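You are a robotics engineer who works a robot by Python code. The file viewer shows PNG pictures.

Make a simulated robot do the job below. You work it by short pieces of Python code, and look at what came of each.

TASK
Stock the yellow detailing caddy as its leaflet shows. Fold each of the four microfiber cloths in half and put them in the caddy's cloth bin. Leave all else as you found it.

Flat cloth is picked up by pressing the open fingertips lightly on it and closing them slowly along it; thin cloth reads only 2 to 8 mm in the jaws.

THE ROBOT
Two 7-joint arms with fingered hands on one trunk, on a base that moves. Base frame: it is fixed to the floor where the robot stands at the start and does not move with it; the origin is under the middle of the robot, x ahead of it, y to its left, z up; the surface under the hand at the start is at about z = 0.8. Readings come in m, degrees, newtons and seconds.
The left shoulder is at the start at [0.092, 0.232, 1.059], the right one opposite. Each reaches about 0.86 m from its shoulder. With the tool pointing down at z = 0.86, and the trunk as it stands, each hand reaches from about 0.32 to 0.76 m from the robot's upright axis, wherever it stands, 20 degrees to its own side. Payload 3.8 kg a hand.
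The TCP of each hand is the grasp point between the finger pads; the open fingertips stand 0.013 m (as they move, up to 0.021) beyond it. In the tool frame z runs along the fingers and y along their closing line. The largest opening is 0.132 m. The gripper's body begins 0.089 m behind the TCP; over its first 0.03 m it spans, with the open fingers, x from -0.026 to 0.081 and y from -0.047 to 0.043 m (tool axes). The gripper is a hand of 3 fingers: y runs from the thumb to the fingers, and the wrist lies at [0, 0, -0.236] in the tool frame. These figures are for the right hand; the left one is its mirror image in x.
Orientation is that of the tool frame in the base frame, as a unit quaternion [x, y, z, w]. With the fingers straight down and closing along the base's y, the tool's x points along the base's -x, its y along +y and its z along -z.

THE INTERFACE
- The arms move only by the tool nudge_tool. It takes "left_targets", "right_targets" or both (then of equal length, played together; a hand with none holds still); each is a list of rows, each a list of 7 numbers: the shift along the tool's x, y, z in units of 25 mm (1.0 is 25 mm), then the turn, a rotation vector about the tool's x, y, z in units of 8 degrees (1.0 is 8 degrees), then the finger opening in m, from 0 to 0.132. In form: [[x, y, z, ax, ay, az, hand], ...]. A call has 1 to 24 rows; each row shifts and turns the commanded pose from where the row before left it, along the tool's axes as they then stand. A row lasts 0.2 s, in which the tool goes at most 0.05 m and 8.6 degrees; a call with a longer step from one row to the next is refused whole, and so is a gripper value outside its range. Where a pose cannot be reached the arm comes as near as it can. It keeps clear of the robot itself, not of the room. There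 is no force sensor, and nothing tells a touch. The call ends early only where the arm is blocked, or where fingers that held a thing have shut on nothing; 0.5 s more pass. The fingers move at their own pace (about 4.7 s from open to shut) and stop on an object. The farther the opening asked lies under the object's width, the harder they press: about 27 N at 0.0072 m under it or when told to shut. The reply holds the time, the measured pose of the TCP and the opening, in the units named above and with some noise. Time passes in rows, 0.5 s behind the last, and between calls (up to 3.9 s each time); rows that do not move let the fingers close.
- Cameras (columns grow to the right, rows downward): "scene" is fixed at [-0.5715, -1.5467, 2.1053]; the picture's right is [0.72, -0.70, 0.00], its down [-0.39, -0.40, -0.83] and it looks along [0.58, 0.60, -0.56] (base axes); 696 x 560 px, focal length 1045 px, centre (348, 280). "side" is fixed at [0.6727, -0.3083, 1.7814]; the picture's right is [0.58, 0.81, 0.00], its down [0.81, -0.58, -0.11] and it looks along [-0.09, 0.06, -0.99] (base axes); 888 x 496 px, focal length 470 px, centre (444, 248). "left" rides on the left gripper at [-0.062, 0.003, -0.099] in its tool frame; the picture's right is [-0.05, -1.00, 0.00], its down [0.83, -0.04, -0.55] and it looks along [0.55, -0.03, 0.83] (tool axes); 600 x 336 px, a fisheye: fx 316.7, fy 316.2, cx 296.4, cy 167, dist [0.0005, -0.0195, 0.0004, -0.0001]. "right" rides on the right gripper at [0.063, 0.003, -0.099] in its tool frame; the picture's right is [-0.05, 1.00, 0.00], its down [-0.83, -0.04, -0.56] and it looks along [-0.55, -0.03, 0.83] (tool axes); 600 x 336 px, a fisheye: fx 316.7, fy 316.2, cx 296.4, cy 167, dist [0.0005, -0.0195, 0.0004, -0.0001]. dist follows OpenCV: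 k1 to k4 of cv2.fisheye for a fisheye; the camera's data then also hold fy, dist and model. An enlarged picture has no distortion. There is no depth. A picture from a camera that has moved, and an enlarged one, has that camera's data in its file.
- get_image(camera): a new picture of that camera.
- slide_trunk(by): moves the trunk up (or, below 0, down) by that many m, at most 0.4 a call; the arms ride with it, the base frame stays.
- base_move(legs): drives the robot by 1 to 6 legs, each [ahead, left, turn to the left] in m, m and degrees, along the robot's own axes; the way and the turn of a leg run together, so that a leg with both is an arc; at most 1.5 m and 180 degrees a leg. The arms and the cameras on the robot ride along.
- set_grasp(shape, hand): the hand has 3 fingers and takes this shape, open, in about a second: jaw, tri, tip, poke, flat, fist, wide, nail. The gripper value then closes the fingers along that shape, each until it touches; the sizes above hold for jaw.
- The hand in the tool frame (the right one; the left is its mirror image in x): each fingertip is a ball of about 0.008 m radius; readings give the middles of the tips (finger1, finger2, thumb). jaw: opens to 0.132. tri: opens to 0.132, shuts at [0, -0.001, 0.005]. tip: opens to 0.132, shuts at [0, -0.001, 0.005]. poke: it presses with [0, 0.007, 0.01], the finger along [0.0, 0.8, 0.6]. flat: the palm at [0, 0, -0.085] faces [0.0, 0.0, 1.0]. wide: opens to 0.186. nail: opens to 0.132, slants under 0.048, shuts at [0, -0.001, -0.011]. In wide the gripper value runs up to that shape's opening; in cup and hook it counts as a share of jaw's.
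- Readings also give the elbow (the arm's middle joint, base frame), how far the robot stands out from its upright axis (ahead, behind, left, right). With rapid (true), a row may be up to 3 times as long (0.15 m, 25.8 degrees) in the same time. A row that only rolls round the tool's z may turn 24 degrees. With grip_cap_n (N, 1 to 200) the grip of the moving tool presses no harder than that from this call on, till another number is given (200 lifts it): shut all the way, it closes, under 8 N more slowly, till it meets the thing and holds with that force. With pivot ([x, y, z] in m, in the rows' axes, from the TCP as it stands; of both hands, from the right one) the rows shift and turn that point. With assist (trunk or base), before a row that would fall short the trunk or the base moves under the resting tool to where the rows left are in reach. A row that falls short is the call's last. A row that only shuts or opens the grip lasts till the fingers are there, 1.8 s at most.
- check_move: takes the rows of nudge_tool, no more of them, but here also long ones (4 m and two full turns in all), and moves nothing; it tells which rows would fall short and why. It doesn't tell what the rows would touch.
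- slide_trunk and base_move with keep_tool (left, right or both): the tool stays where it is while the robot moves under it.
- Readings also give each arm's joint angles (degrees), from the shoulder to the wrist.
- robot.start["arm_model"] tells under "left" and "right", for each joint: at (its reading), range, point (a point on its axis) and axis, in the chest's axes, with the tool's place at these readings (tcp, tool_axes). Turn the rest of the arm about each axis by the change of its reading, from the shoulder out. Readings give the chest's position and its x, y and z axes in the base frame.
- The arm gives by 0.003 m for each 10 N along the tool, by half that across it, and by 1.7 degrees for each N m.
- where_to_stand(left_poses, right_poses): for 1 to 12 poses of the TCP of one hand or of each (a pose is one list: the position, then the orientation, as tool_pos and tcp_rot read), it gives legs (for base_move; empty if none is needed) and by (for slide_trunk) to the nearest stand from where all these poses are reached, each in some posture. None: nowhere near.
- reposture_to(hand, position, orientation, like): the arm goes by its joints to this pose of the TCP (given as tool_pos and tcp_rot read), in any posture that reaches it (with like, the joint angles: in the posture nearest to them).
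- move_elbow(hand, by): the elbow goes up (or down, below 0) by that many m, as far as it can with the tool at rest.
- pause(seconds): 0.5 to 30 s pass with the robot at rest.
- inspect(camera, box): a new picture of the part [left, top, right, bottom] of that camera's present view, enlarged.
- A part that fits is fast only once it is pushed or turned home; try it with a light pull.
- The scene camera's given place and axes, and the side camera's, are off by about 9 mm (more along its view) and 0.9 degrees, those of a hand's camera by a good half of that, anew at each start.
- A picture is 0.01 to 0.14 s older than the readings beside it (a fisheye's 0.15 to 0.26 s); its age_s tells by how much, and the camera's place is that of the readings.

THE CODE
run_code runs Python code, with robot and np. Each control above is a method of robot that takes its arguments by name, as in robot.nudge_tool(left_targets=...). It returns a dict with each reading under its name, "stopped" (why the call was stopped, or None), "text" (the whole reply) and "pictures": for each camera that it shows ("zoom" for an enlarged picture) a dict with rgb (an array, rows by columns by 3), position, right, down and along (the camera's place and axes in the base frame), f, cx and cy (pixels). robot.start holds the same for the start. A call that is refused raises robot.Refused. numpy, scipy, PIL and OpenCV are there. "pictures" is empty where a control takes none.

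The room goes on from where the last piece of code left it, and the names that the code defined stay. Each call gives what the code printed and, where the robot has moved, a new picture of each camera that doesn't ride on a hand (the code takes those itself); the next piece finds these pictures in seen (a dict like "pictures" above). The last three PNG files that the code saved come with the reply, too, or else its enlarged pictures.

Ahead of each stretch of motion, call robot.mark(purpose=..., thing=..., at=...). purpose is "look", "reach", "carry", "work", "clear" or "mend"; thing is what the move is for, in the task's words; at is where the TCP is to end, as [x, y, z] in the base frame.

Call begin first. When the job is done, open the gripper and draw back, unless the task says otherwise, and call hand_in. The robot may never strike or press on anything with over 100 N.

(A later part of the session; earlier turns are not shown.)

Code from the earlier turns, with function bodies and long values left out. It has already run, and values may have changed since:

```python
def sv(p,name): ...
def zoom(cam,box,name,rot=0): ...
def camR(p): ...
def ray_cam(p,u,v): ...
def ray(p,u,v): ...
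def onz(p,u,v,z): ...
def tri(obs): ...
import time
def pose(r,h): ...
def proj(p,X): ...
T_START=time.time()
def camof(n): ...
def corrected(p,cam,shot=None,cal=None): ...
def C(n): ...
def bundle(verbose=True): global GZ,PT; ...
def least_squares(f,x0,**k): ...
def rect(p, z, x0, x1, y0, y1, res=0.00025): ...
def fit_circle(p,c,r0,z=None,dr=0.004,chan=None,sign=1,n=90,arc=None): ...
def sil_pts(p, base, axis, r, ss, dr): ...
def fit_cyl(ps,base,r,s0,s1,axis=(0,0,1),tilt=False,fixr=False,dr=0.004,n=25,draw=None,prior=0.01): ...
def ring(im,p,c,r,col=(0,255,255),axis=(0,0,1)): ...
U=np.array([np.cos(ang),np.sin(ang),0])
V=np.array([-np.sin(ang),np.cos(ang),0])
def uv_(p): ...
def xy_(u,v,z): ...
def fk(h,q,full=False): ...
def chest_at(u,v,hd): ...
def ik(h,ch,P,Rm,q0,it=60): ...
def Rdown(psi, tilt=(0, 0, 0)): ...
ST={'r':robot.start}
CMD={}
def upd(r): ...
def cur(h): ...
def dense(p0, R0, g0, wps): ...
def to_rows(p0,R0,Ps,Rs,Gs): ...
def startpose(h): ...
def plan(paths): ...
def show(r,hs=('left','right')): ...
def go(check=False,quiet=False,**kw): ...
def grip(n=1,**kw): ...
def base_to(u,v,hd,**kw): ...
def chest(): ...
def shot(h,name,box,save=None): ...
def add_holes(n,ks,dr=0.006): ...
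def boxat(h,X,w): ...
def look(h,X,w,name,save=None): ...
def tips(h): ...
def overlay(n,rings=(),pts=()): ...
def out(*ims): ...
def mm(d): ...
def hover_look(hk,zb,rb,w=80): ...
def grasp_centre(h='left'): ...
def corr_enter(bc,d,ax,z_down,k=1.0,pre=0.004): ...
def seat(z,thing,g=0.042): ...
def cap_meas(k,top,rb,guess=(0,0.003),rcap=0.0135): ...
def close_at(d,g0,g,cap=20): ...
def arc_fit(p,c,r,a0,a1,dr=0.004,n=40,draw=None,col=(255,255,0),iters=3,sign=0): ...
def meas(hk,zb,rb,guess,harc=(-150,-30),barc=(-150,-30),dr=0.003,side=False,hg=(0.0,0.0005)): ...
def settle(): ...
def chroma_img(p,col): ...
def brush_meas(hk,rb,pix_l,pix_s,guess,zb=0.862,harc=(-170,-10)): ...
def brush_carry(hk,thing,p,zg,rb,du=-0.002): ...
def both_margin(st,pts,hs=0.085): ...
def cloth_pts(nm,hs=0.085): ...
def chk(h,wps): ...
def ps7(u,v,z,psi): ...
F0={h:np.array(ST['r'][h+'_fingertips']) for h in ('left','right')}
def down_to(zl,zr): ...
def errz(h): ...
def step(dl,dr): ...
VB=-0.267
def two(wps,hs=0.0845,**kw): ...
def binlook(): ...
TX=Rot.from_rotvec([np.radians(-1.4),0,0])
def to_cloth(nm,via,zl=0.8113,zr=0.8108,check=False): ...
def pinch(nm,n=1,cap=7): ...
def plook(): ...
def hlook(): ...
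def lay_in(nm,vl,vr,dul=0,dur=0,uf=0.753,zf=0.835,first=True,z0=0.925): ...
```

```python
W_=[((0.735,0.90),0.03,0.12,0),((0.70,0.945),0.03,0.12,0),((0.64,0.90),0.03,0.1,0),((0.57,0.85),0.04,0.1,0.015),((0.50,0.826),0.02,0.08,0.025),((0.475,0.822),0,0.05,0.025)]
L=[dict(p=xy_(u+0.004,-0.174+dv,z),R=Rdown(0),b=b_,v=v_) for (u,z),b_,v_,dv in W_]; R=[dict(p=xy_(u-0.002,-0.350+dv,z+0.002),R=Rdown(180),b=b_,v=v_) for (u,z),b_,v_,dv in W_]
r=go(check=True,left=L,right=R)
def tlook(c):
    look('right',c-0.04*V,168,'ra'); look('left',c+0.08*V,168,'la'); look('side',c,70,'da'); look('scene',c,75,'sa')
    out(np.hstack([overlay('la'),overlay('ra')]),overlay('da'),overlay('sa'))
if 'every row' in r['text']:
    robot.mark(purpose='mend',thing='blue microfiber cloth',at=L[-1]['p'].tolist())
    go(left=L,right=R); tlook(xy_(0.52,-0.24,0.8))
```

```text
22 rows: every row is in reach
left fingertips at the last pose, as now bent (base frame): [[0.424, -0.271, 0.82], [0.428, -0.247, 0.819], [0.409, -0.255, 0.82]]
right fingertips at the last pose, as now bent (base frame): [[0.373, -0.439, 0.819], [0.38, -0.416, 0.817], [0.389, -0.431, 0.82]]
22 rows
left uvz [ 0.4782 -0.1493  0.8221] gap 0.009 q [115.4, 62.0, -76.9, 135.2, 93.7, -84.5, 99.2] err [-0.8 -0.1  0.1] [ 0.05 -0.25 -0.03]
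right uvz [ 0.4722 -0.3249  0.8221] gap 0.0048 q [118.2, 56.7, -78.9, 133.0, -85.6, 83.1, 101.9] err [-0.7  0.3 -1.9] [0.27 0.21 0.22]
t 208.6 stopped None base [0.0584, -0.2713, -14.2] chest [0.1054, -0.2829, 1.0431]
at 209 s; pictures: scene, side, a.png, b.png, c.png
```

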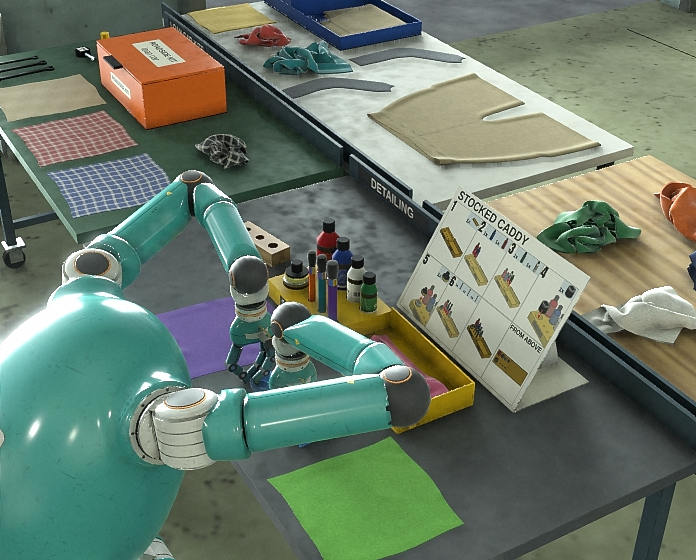

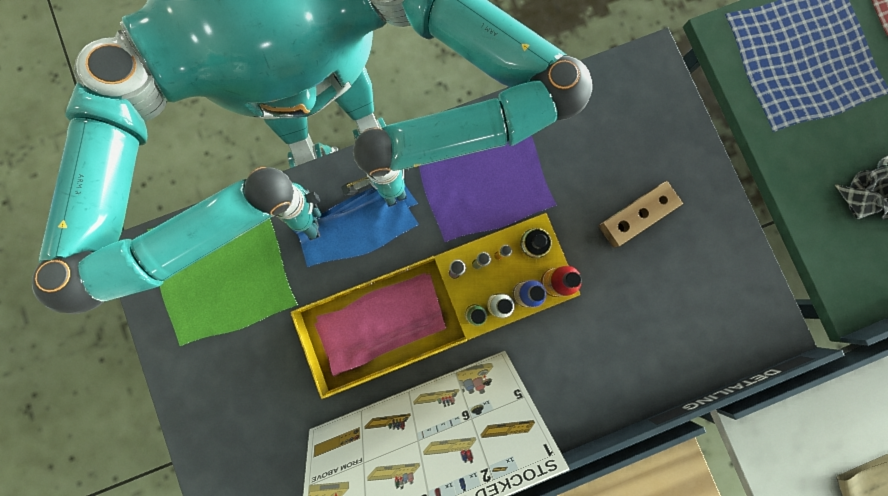

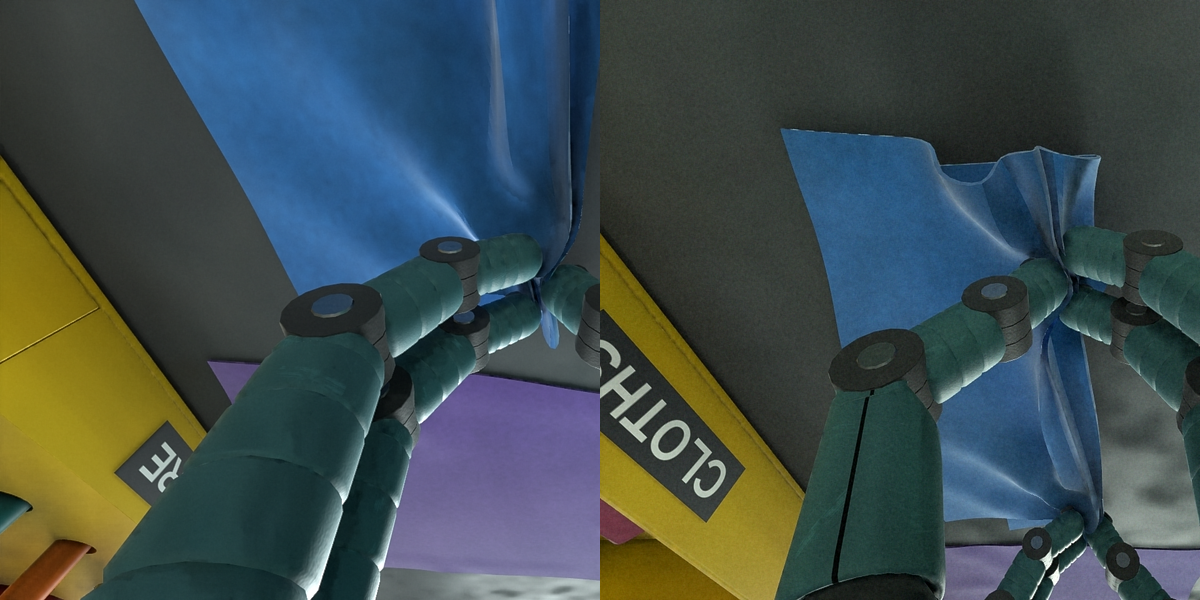

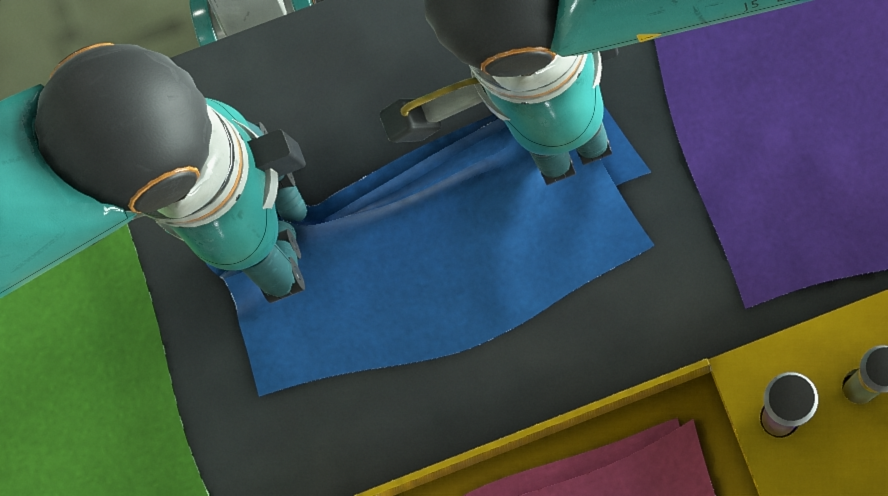

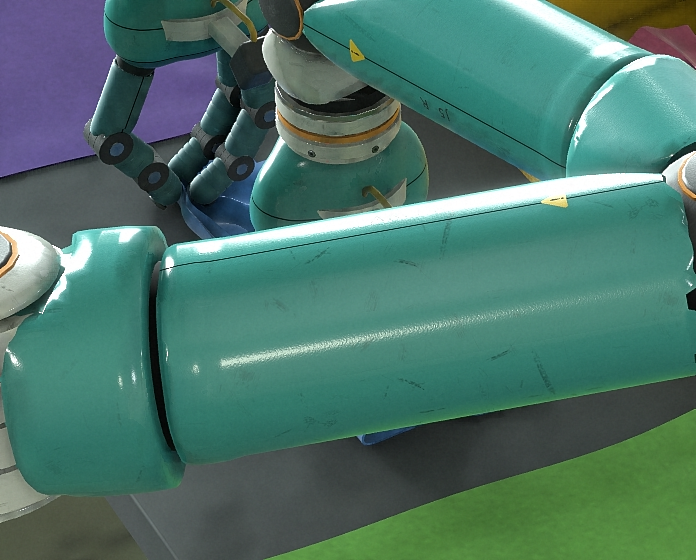

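```python
grip(left=0.03,right=0.03)
go(**{h:[dict(p=CMD[h][0]+[0,0,0.04],g=0.04,v=0.08)] for h in F0})
tlook(xy_(0.52,-0.24,0.8))
```

```text
left uvz [ 0.4782 -0.1493  0.8221] gap 0.0317 q [115.3, 62.0, -76.9, 135.1, 93.8, -84.5, 99.1] err [-0.8 -0.1  0.1] [ 0.07 -0.09 -0.1 ]
right uvz [ 0.4725 -0.3251  0.8221] gap 0.0301 q [118.2, 56.7, -78.9, 133.0, -85.6, 83.2, 101.9] err [-0.5  0.  -1.9] [0.2  0.3  0.06]
t 209.6 stopped None base [0.0584, -0.2713, -14.2] chest [0.1054, -0.2829, 1.0431]
4 rows
left uvz [ 0.4778 -0.1492  0.8617] gap 0.0406 q [119.3, 63.4, -73.0, 134.5, 100.8, -87.2, 98.1] err [-1.2  0.1 -0.3] [ 0.07 -0.09 -0.1 ]
right uvz [ 0.4725 -0.3247  0.8625] gap 0.039 q [122.1, 58.1, -74.9, 132.3, -78.7, 86.0, 100.8] err [-0.4  0.4 -1.5] [0.27 0.21 0.06]
t 210.8 stopped None base [0.0584, -0.2713, -14.2] chest [0.1054, -0.2829, 1.0431]
at 211 s; pictures: scene, side, a.png, b.png, c.png
```

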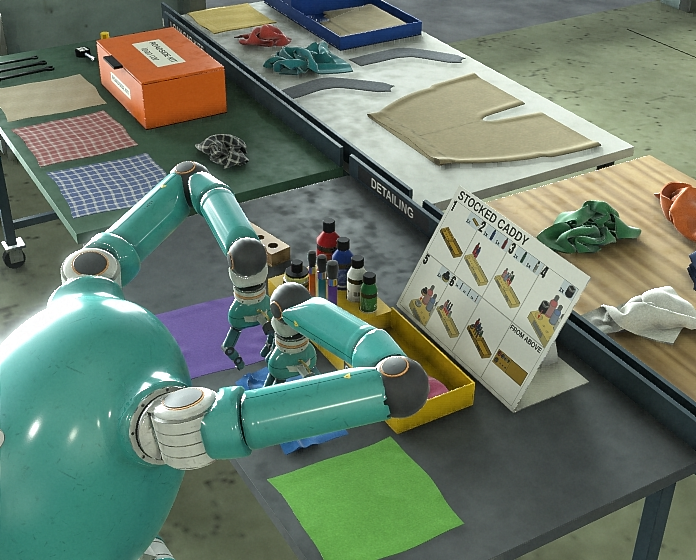

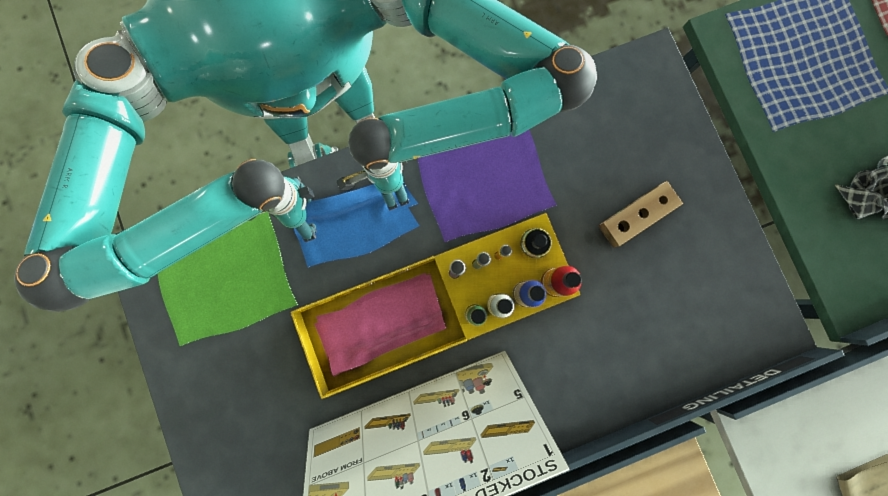

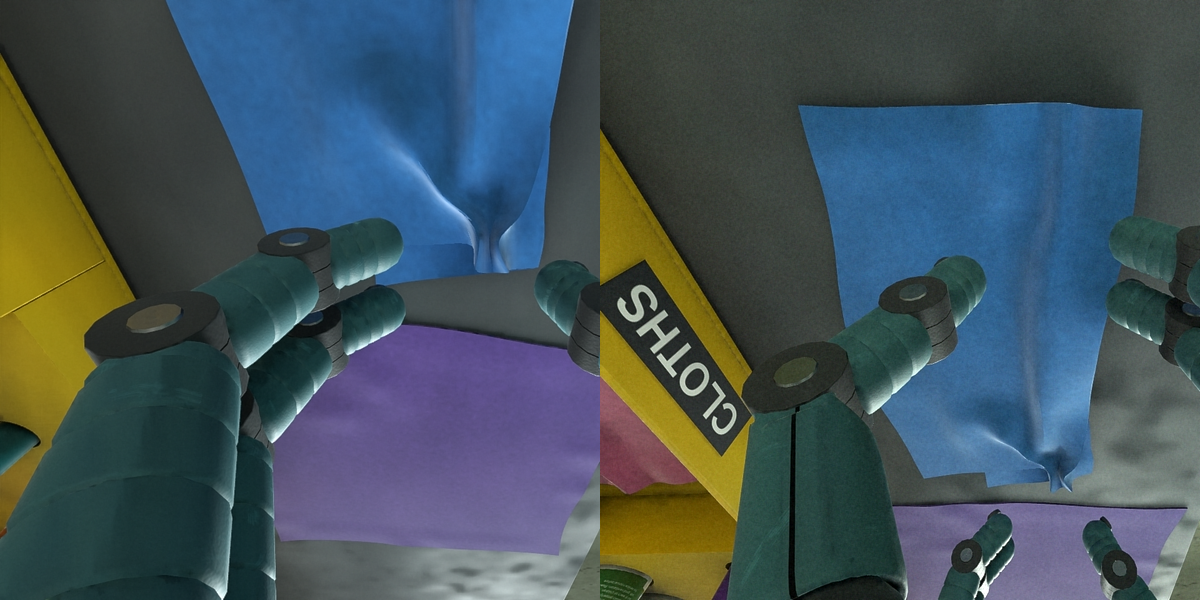

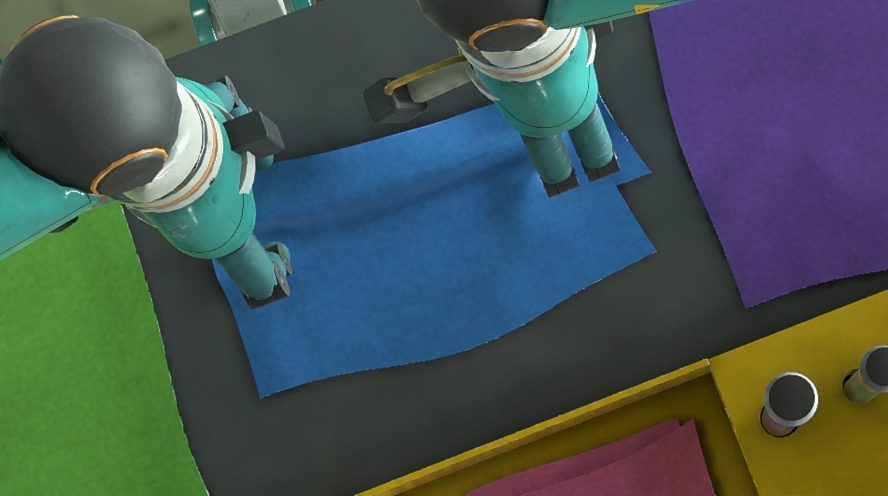

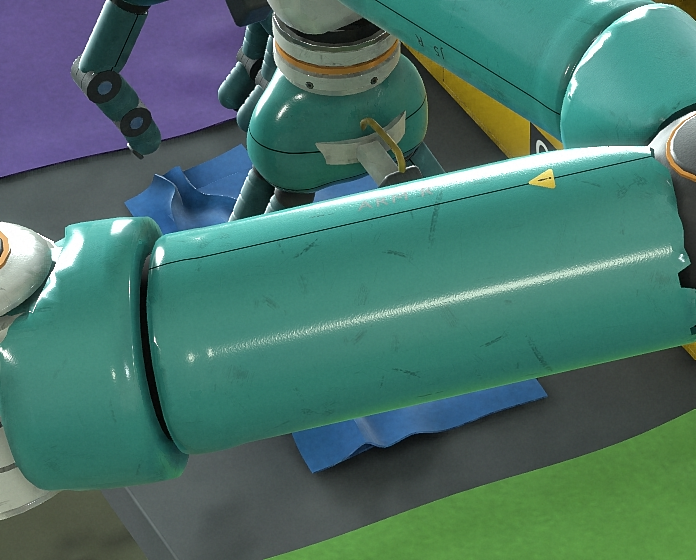

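```python
for nm,n,px,z in [('top FL','da',(655,250),0.802),('top FR','da',(262,398),0.802),('top FR','ra',(199,105),0.802),('bot L','da',(650,173),0.802),('fold R','ra',(542,109),0.804),('fold mid','da',(380,140),0.804),('fold L','ra',(492,472),0.804),('fold L','la',(543,265),0.804),('bump R','ra',(455,103),0.812),('knot','la',(490,272),0.815),('top FL','ra',(322,477),0.802),('bot L','ra',(386,486),0.802)]:
    print(nm,uv_(onz(C(n),*px,z)))
look('left',xy_(0.47,-0.14,0.81),50,'lb'); look('scene',xy_(0.47,-0.14,0.81),30,'sb'); look('scene',xy_(0.5,-0.37,0.81),47,'sc')
out(overlay('lb'),overlay('sb'),overlay('sc'))
```

```text
top FL [ 0.5666 -0.1253  0.802 ]
top FR [ 0.5636 -0.3701  0.802 ]
top FR [ 0.564  -0.3715  0.802 ]
bot L [ 0.5225 -0.1113  0.802 ]
fold R [ 0.4337 -0.3641  0.804 ]
fold mid [ 0.4457 -0.2528  0.804 ]
fold L [ 0.4443 -0.1248  0.804 ]
fold L [ 0.4416 -0.1272  0.804 ]
bump R [ 0.467  -0.3689  0.812 ]
knot [ 0.4669 -0.1285  0.815 ]
top FL [ 0.5696 -0.1219  0.802 ]
bot L [ 0.5237 -0.1074  0.802 ]
at 211 s; pictures: a.png, b.png, c.png
```

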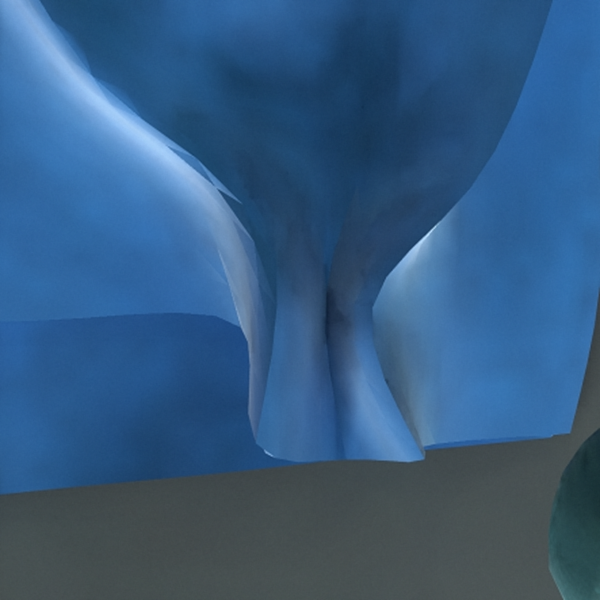

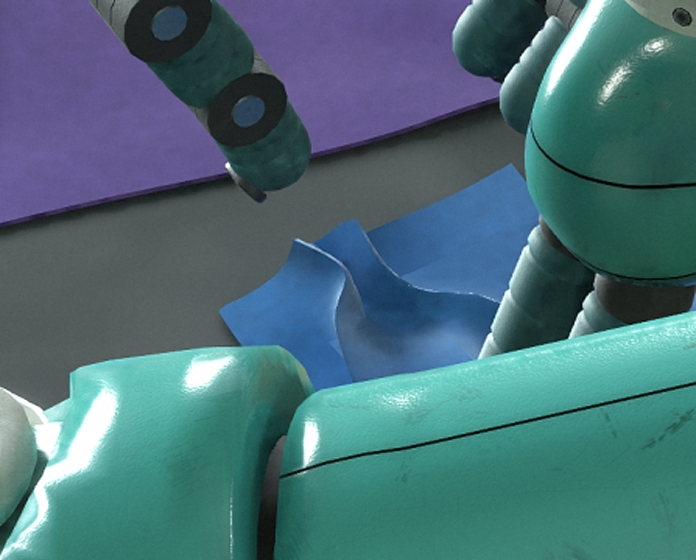

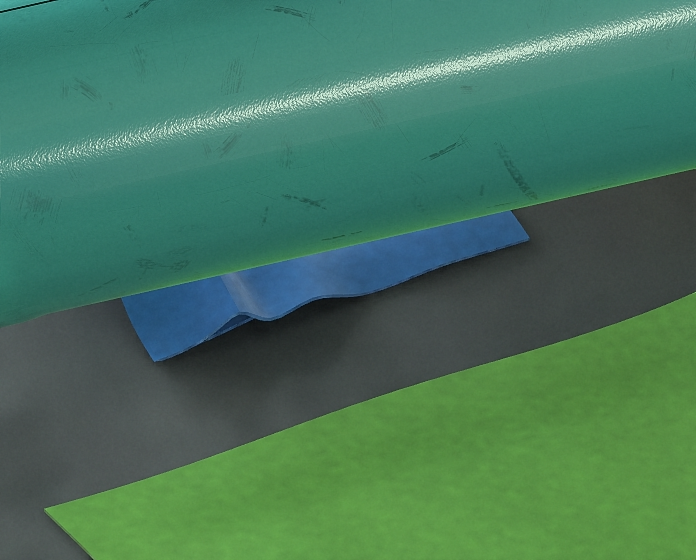

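```python
for h in F0: CMD[h]=cur(h)
aL=xy_(0.467,-0.139,0.8148); aR=xy_(0.446,-0.343,0.8115)
robot.mark(purpose='mend',thing='blue microfiber cloth',at=aL.tolist())
go(left=[dict(p=aL+[0,0,0.02],R=Rdown(0)*TX,g=0.034,v=0.08,b=0.01),dict(p=aL,v=0.03)],right=[dict(p=aR+[0,0,0.02],R=Rdown(180),g=0.032,v=0.08,b=0.01),dict(p=aR,v=0.03)])
look('left',aL-[0,0,0.01],90,'la'); look('right',aR-[0,0,0.01],90,'ra')
out(overlay('la'),overlay('ra'))
```

```text
7 rows
left uvz [ 0.467  -0.139   0.8147] gap 0.0352 q [113.3, 64.0, -76.5, 138.9, 91.4, -84.1, 100.7] err [ 0.   0.  -0.1] [-0.17  0.52 -0.1 ]
right uvz [ 0.446  -0.3438  0.813 ] gap 0.0314 q [116.1, 59.1, -78.7, 140.0, -88.3, 83.3, 106.5] err [-0.2 -0.8  1.5] [-0.2  -0.3   0.06]
t 212.5 stopped None base [0.0584, -0.2713, -14.2] chest [0.1052, -0.2828, 1.0432]
at 213 s; pictures: scene, side, a.png, b.png
```

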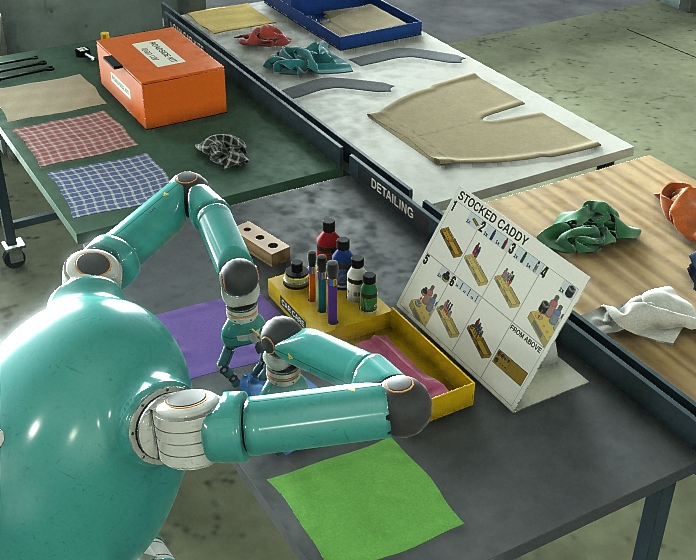

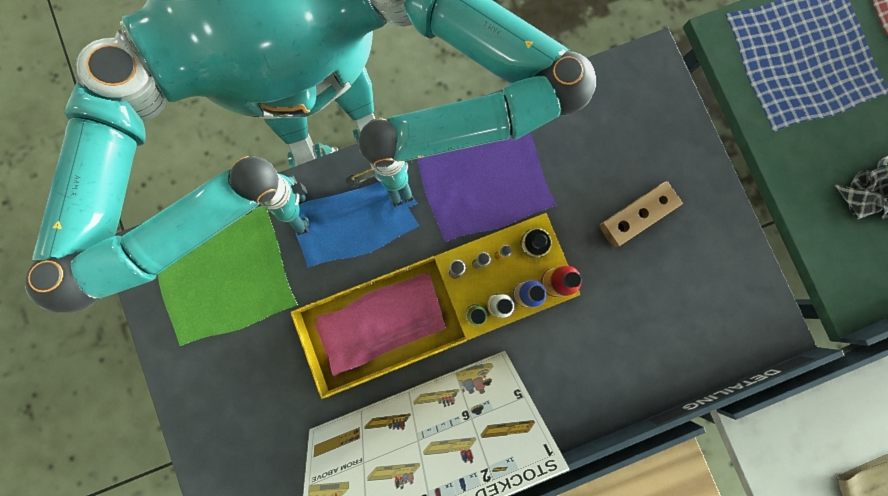

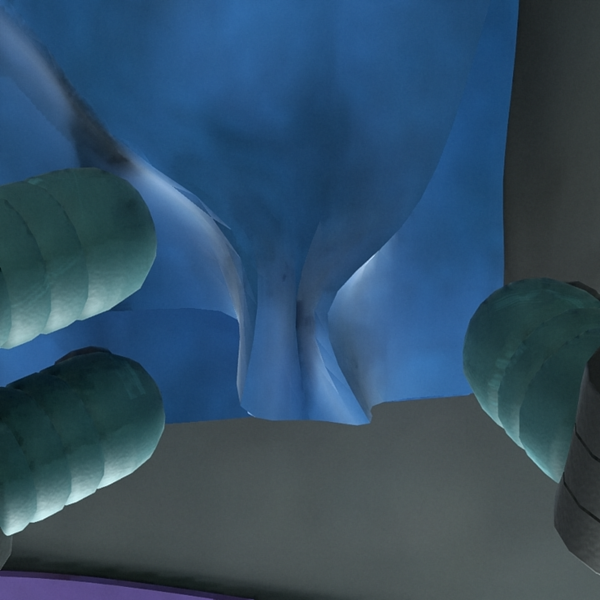

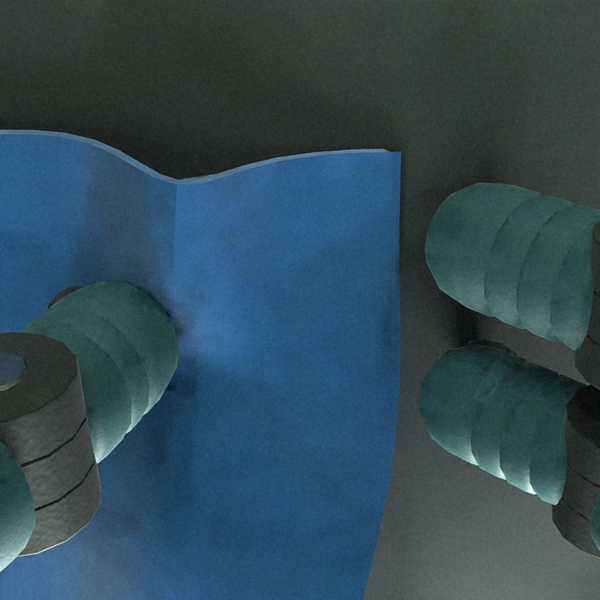

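```python
go(left=[dict(p=aL-0.004*V,v=0.03)],quiet=True)
def close2(n=2):
    r=grip(n=n,left=0.0,right=0.0,grip_cap_n=7)
    if r['stopped']: [CMD.__setitem__(h,cur(h)) for h in F0]
    for h in F0: print(h,ST['r'][h+'_fingertips'])
close2(1)
look('left',aL-[0,0,0.01],110,'la'); look('right',aR-[0,0,0.01],110,'ra'); look('side',xy_(0.5,-0.24,0.8),70,'da')
out(overlay('la'),overlay('ra'),overlay('da'))
```

```text
left uvz [ 0.4678 -0.1427  0.8156] gap 0.0 q [113.5, 63.1, -76.4, 138.5, 91.5, -84.3, 101.1] err [0.8 0.1 0.8] [-0.17  0.52 -0.1 ]
right uvz [ 0.4467 -0.3429  0.8127] gap 0.0077 q [116.1, 58.9, -78.7, 139.8, -88.3, 83.4, 106.5] err [ 0.7 -0.1  1.2] [-0.27 -0.21 -0.1 ]
t 216.0 stopped None base [0.0584, -0.2713, -14.2] chest [0.1054, -0.2828, 1.0431]
left [[-0.0118, 0.0092, 0.0065], [0.0119, 0.006, 0.0068], [-0.0002, -0.0106, 0.005]]
right [[0.0127, -0.0011, 0.0044], [-0.0117, -0.0013, 0.0045], [-0.0009, -0.0207, 0.0035]]
at 216 s; pictures: scene, side, a.png, b.png, c.png
```

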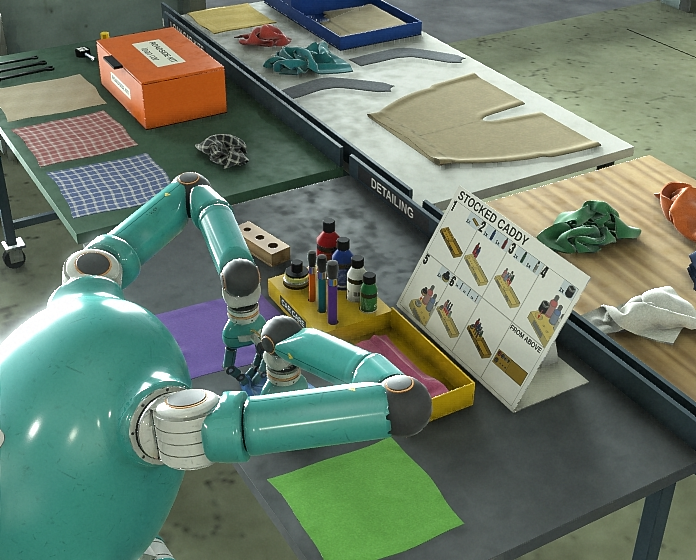

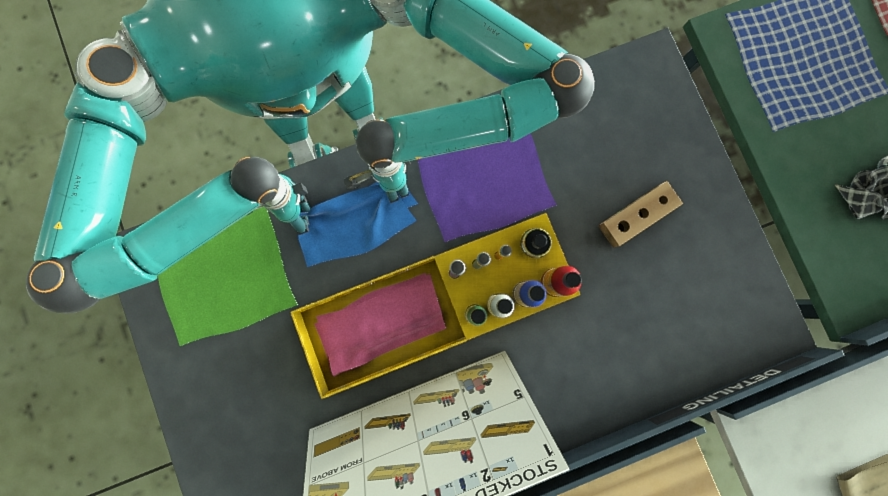

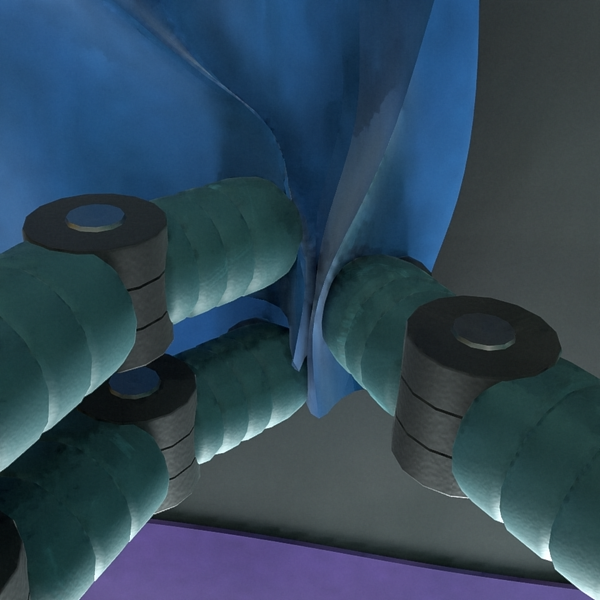

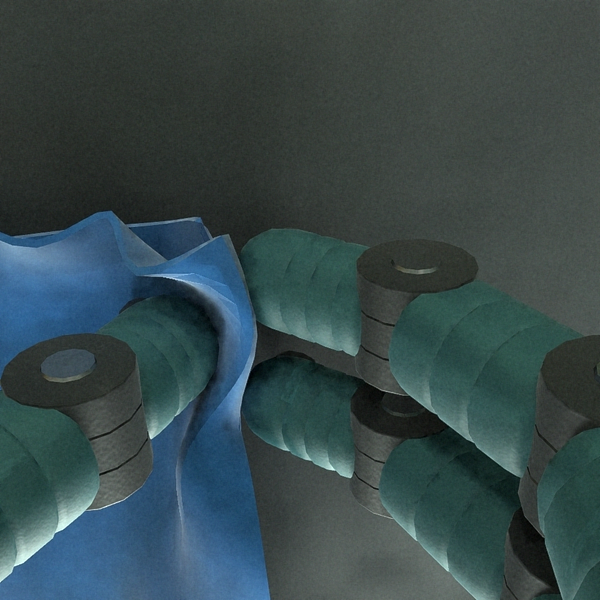

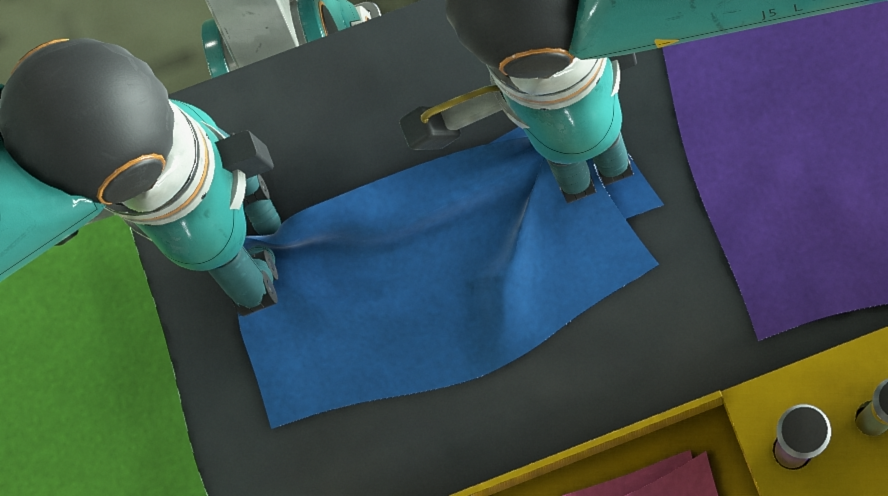

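```python
grip(left=0.0,right=0.0,grip_cap_n=18)
go(left=[dict(p=CMD['left'][0]+[0,0,0.05]+0.01*U,v=0.06,b=0.02),dict(p=xy_(0.53,-0.174,0.945),R=Rdown(0),v=0.1)],right=[dict(p=CMD['right'][0]+[0,0,0.05]+0.015*U,v=0.06,b=0.02),dict(p=xy_(0.52,-0.374,0.945),R=Rdown(180),v=0.1)])
hlook()
```

```text
left uvz [ 0.468  -0.1428  0.8156] gap 0.0 q [113.7, 62.8, -76.5, 138.5, 91.2, -84.6, 101.5] err [ 1.  -0.   0.8] [ 0.04  0.25 -0.03]
right uvz [ 0.4468 -0.3429  0.8128] gap 0.0064 q [116.1, 58.9, -78.7, 139.8, -88.3, 83.4, 106.5] err [ 0.8 -0.1  1.3] [-0.27 -0.21 -0.1 ]
t 216.8 stopped None base [0.0584, -0.2713, -14.2] chest [0.1054, -0.2828, 1.0431]
11 rows
left uvz [ 0.5312 -0.1735  0.9453] gap 0.0 q [128.1, 59.6, -69.4, 117.3, 110.3, -95.2, 88.5] err [1.3 0.2 0.3] [ 0.02  0.16 -0.1 ]
right uvz [ 0.5199 -0.3737  0.9457] gap 0.0054 q [127.4, 68.4, -69.3, 123.0, -67.9, 94.8, 84.9] err [0.  0.4 0.7] [-0.14  0.18 -0.1 ]
t 219.4 stopped None base [0.0584, -0.2713, -14.2] chest [0.1055, -0.2828, 1.0428]
left [[-0.0118, 0.0078, 0.0054], [0.0119, 0.006, 0.0068], [0.0007, -0.0088, 0.0038]]
right [[0.0116, -0.0021, 0.0037], [-0.0117, -0.0015, 0.0031], [-0.0001, -0.0196, 0.0038]]
at 221 s; pictures: scene, side, a.png, b.png, c.png
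```

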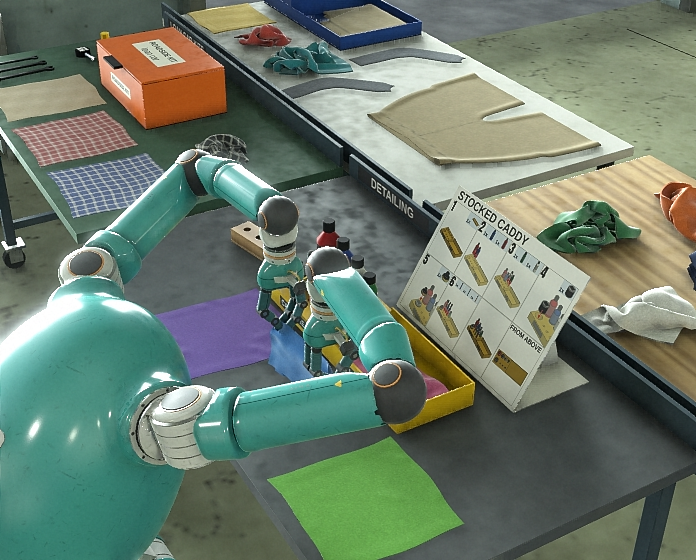

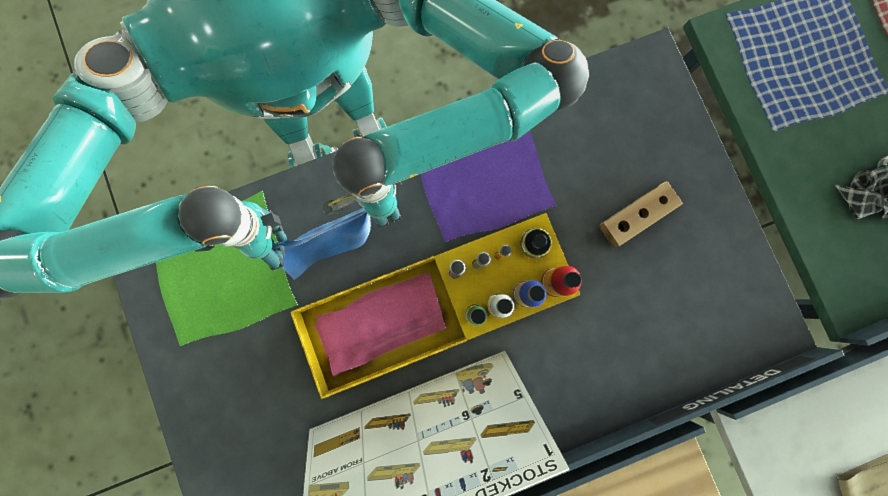

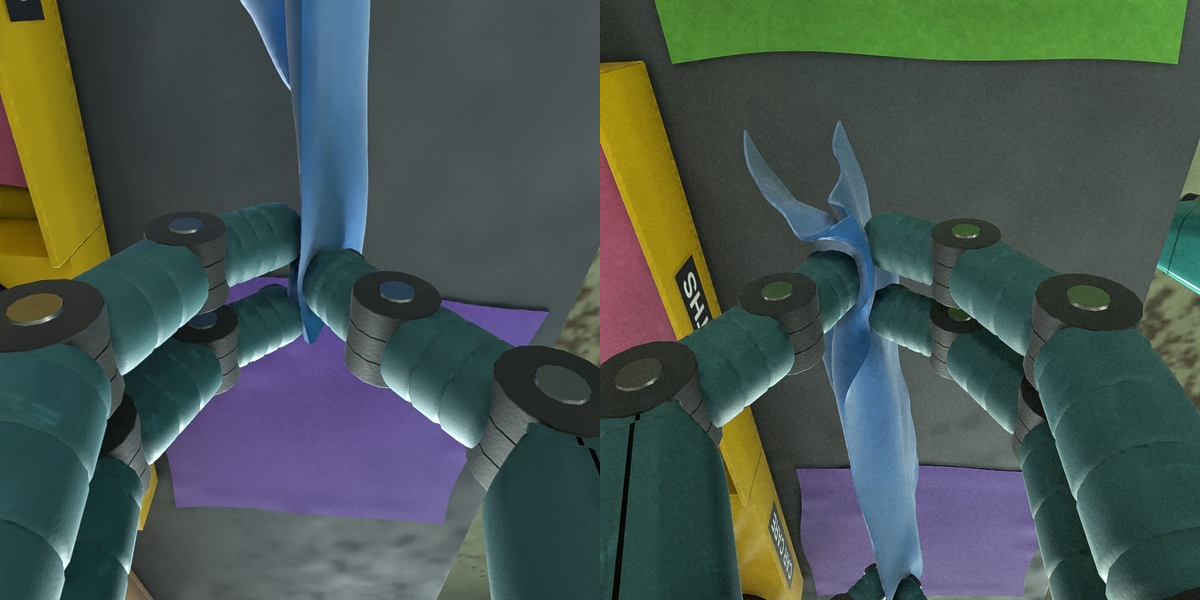

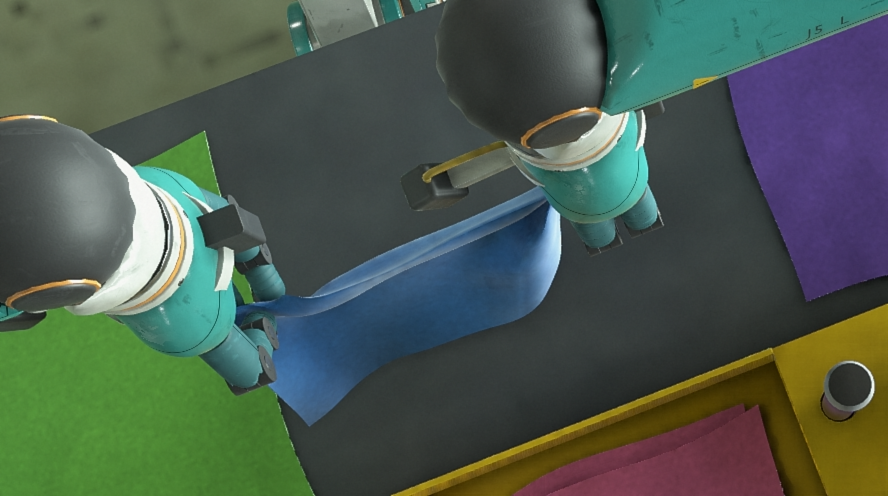

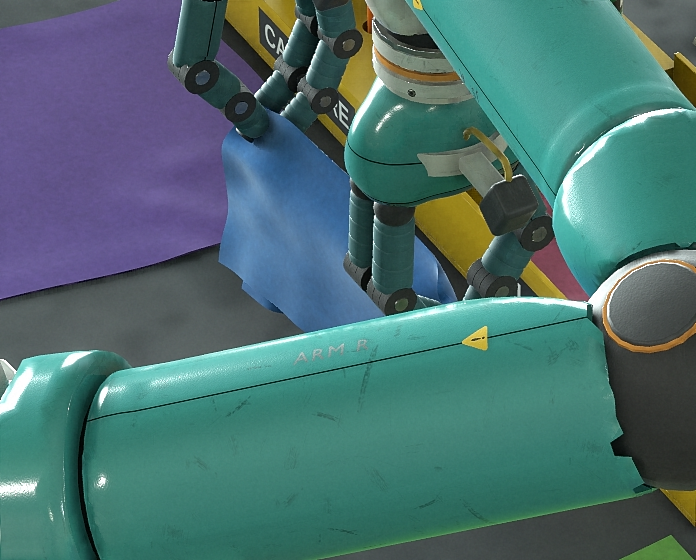

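```python
lay_in('blue',-0.172,-0.372,dul=0.0,dur=-0.008,uf=0.76,z0=0.92,zf=0.835)
look('left',xy_(0.70,-0.17,0.81),168,'la'); look('scene',xy_(0.7,-0.17,0.82),47,'sa')
out(np.hstack([overlay('la'),overlay('ra')]),overlay('da'),overlay('sa'))
```

```text
18 rows: every row is in reach
left fingertips at the last pose, as now bent (base frame): [[0.703, -0.362, 0.829], [0.706, -0.339, 0.829], [0.689, -0.347, 0.831]]
right fingertips at the last pose, as now bent (base frame): [[0.639, -0.554, 0.831], [0.645, -0.531, 0.832], [0.659, -0.547, 0.832]]
18 rows
left uvz [ 0.7607 -0.1715  0.8347] gap 0.0 q [118.1, 39.3, -76.7, 60.7, 93.6, -90.4, 47.6] err [ 0.8  0.3 -0.3] [ 0.09  0.07 -0.1 ]
right uvz [ 0.7514 -0.3725  0.8351] gap 0.0054 q [117.4, 46.3, -78.2, 68.0, -85.1, 89.3, 47.2] err [-0.7 -0.4  0.1] [-0.41 -0.03  0.06]
t 225.0 stopped None base [0.0584, -0.2713, -14.2] chest [0.1052, -0.2828, 1.0439]
[0.53, -0.1022, 1.068] [0.3761, -0.6789, 1.0732]
at 225 s; pictures: scene, side, a.png, b.png, c.png
```

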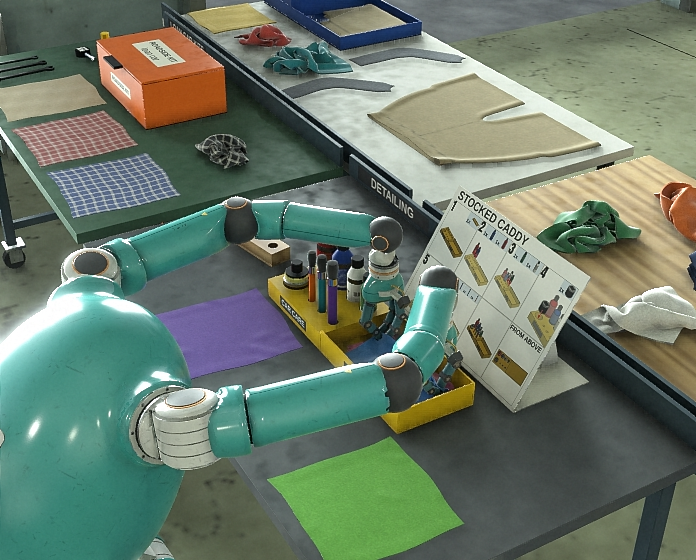

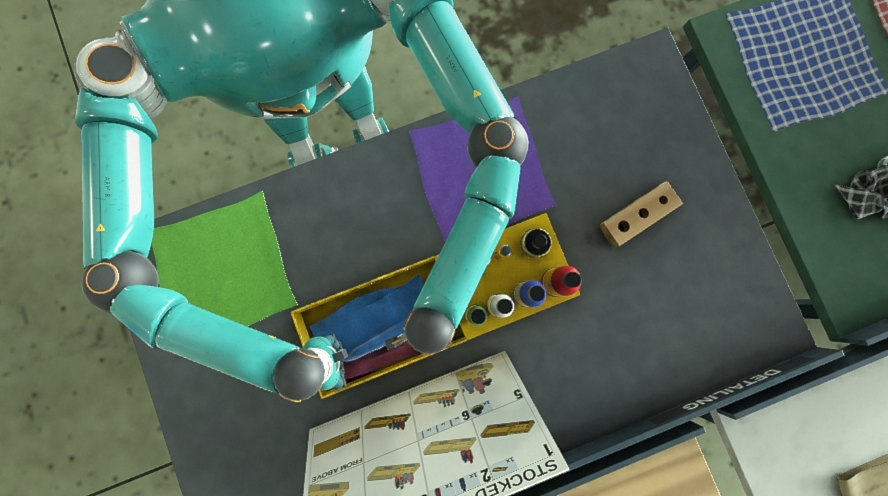

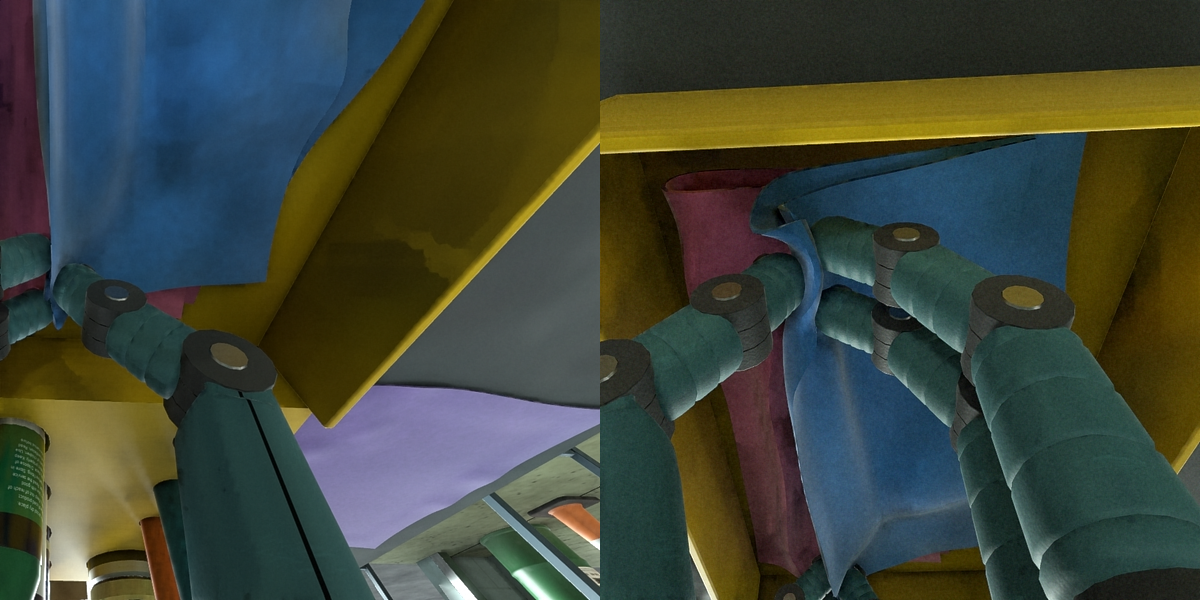

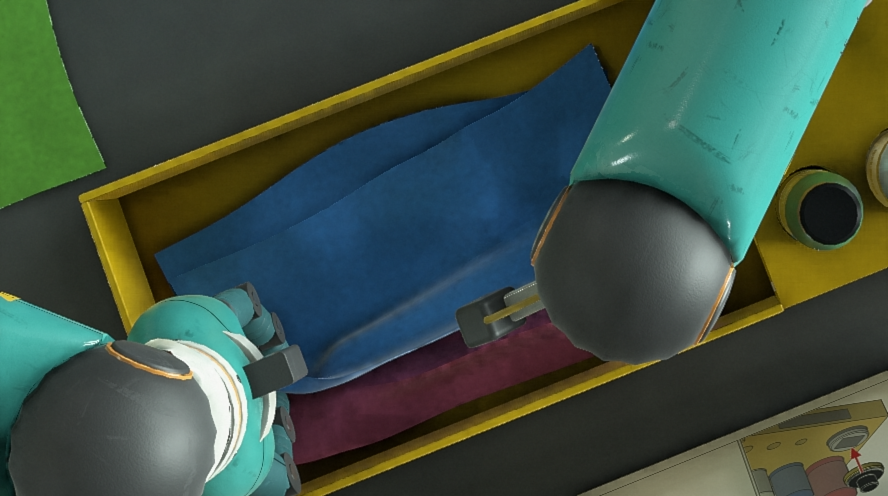

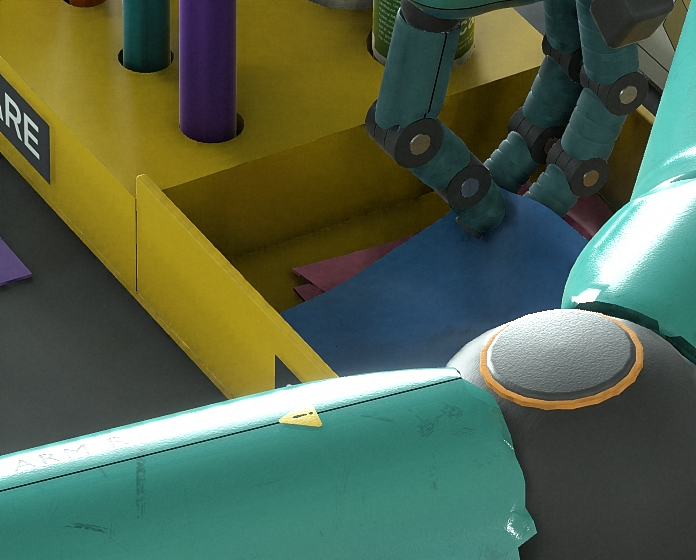

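```python
def release(nm):
    robot.mark(purpose='clear',thing=nm+' microfiber cloth',at=(CMD['left'][0]+[0,0,0.06]).tolist())
    grip(left=0.02,right=0.02)
    go(**{h:[dict(p=CMD[h][0]+[0,0,0.028],g=0.028,v=0.07,b=0.01),dict(p=np.r_[CMD[h][0][:2],0.897]-0.01*U,g=0.036,v=0.1)] for h in F0})
    binlook()
release('blue')
```

```text
left uvz [ 0.7607 -0.1714  0.8348] gap 0.0198 q [118.1, 39.3, -76.7, 60.8, 93.6, -90.4, 47.7] err [ 0.8  0.4 -0.2] [ 0.02  0.16 -0.1 ]
right uvz [ 0.7515 -0.3727  0.8354] gap 0.0205 q [117.4, 46.4, -78.2, 68.1, -85.2, 89.3, 47.3] err [-0.7 -0.6  0.4] [-0.41 -0.03 -0.03]
t 226.2 stopped None base [0.0584, -0.2713, -14.2] chest [0.1052, -0.2828, 1.0439]
5 rows
left uvz [ 0.7512 -0.1706  0.8966] gap 0.0339 q [123.7, 41.6, -76.0, 62.5, 97.1, -95.5, 48.9] err [ 1.5  1.1 -0.4] [ 0.02  0.16 -0.1 ]
right uvz [ 0.7423 -0.3726  0.8973] gap 0.0355 q [122.5, 48.4, -76.2, 69.4, -82.4, 95.2, 48.4] err [ 0.1 -0.7  0.3] [-0.41 -0.03 -0.03]
t 227.7 stopped None base [0.0584, -0.2713, -14.2] chest [0.1054, -0.2829, 1.0434]
at 228 s; pictures: scene, side, a.png, b.png, c.png
```

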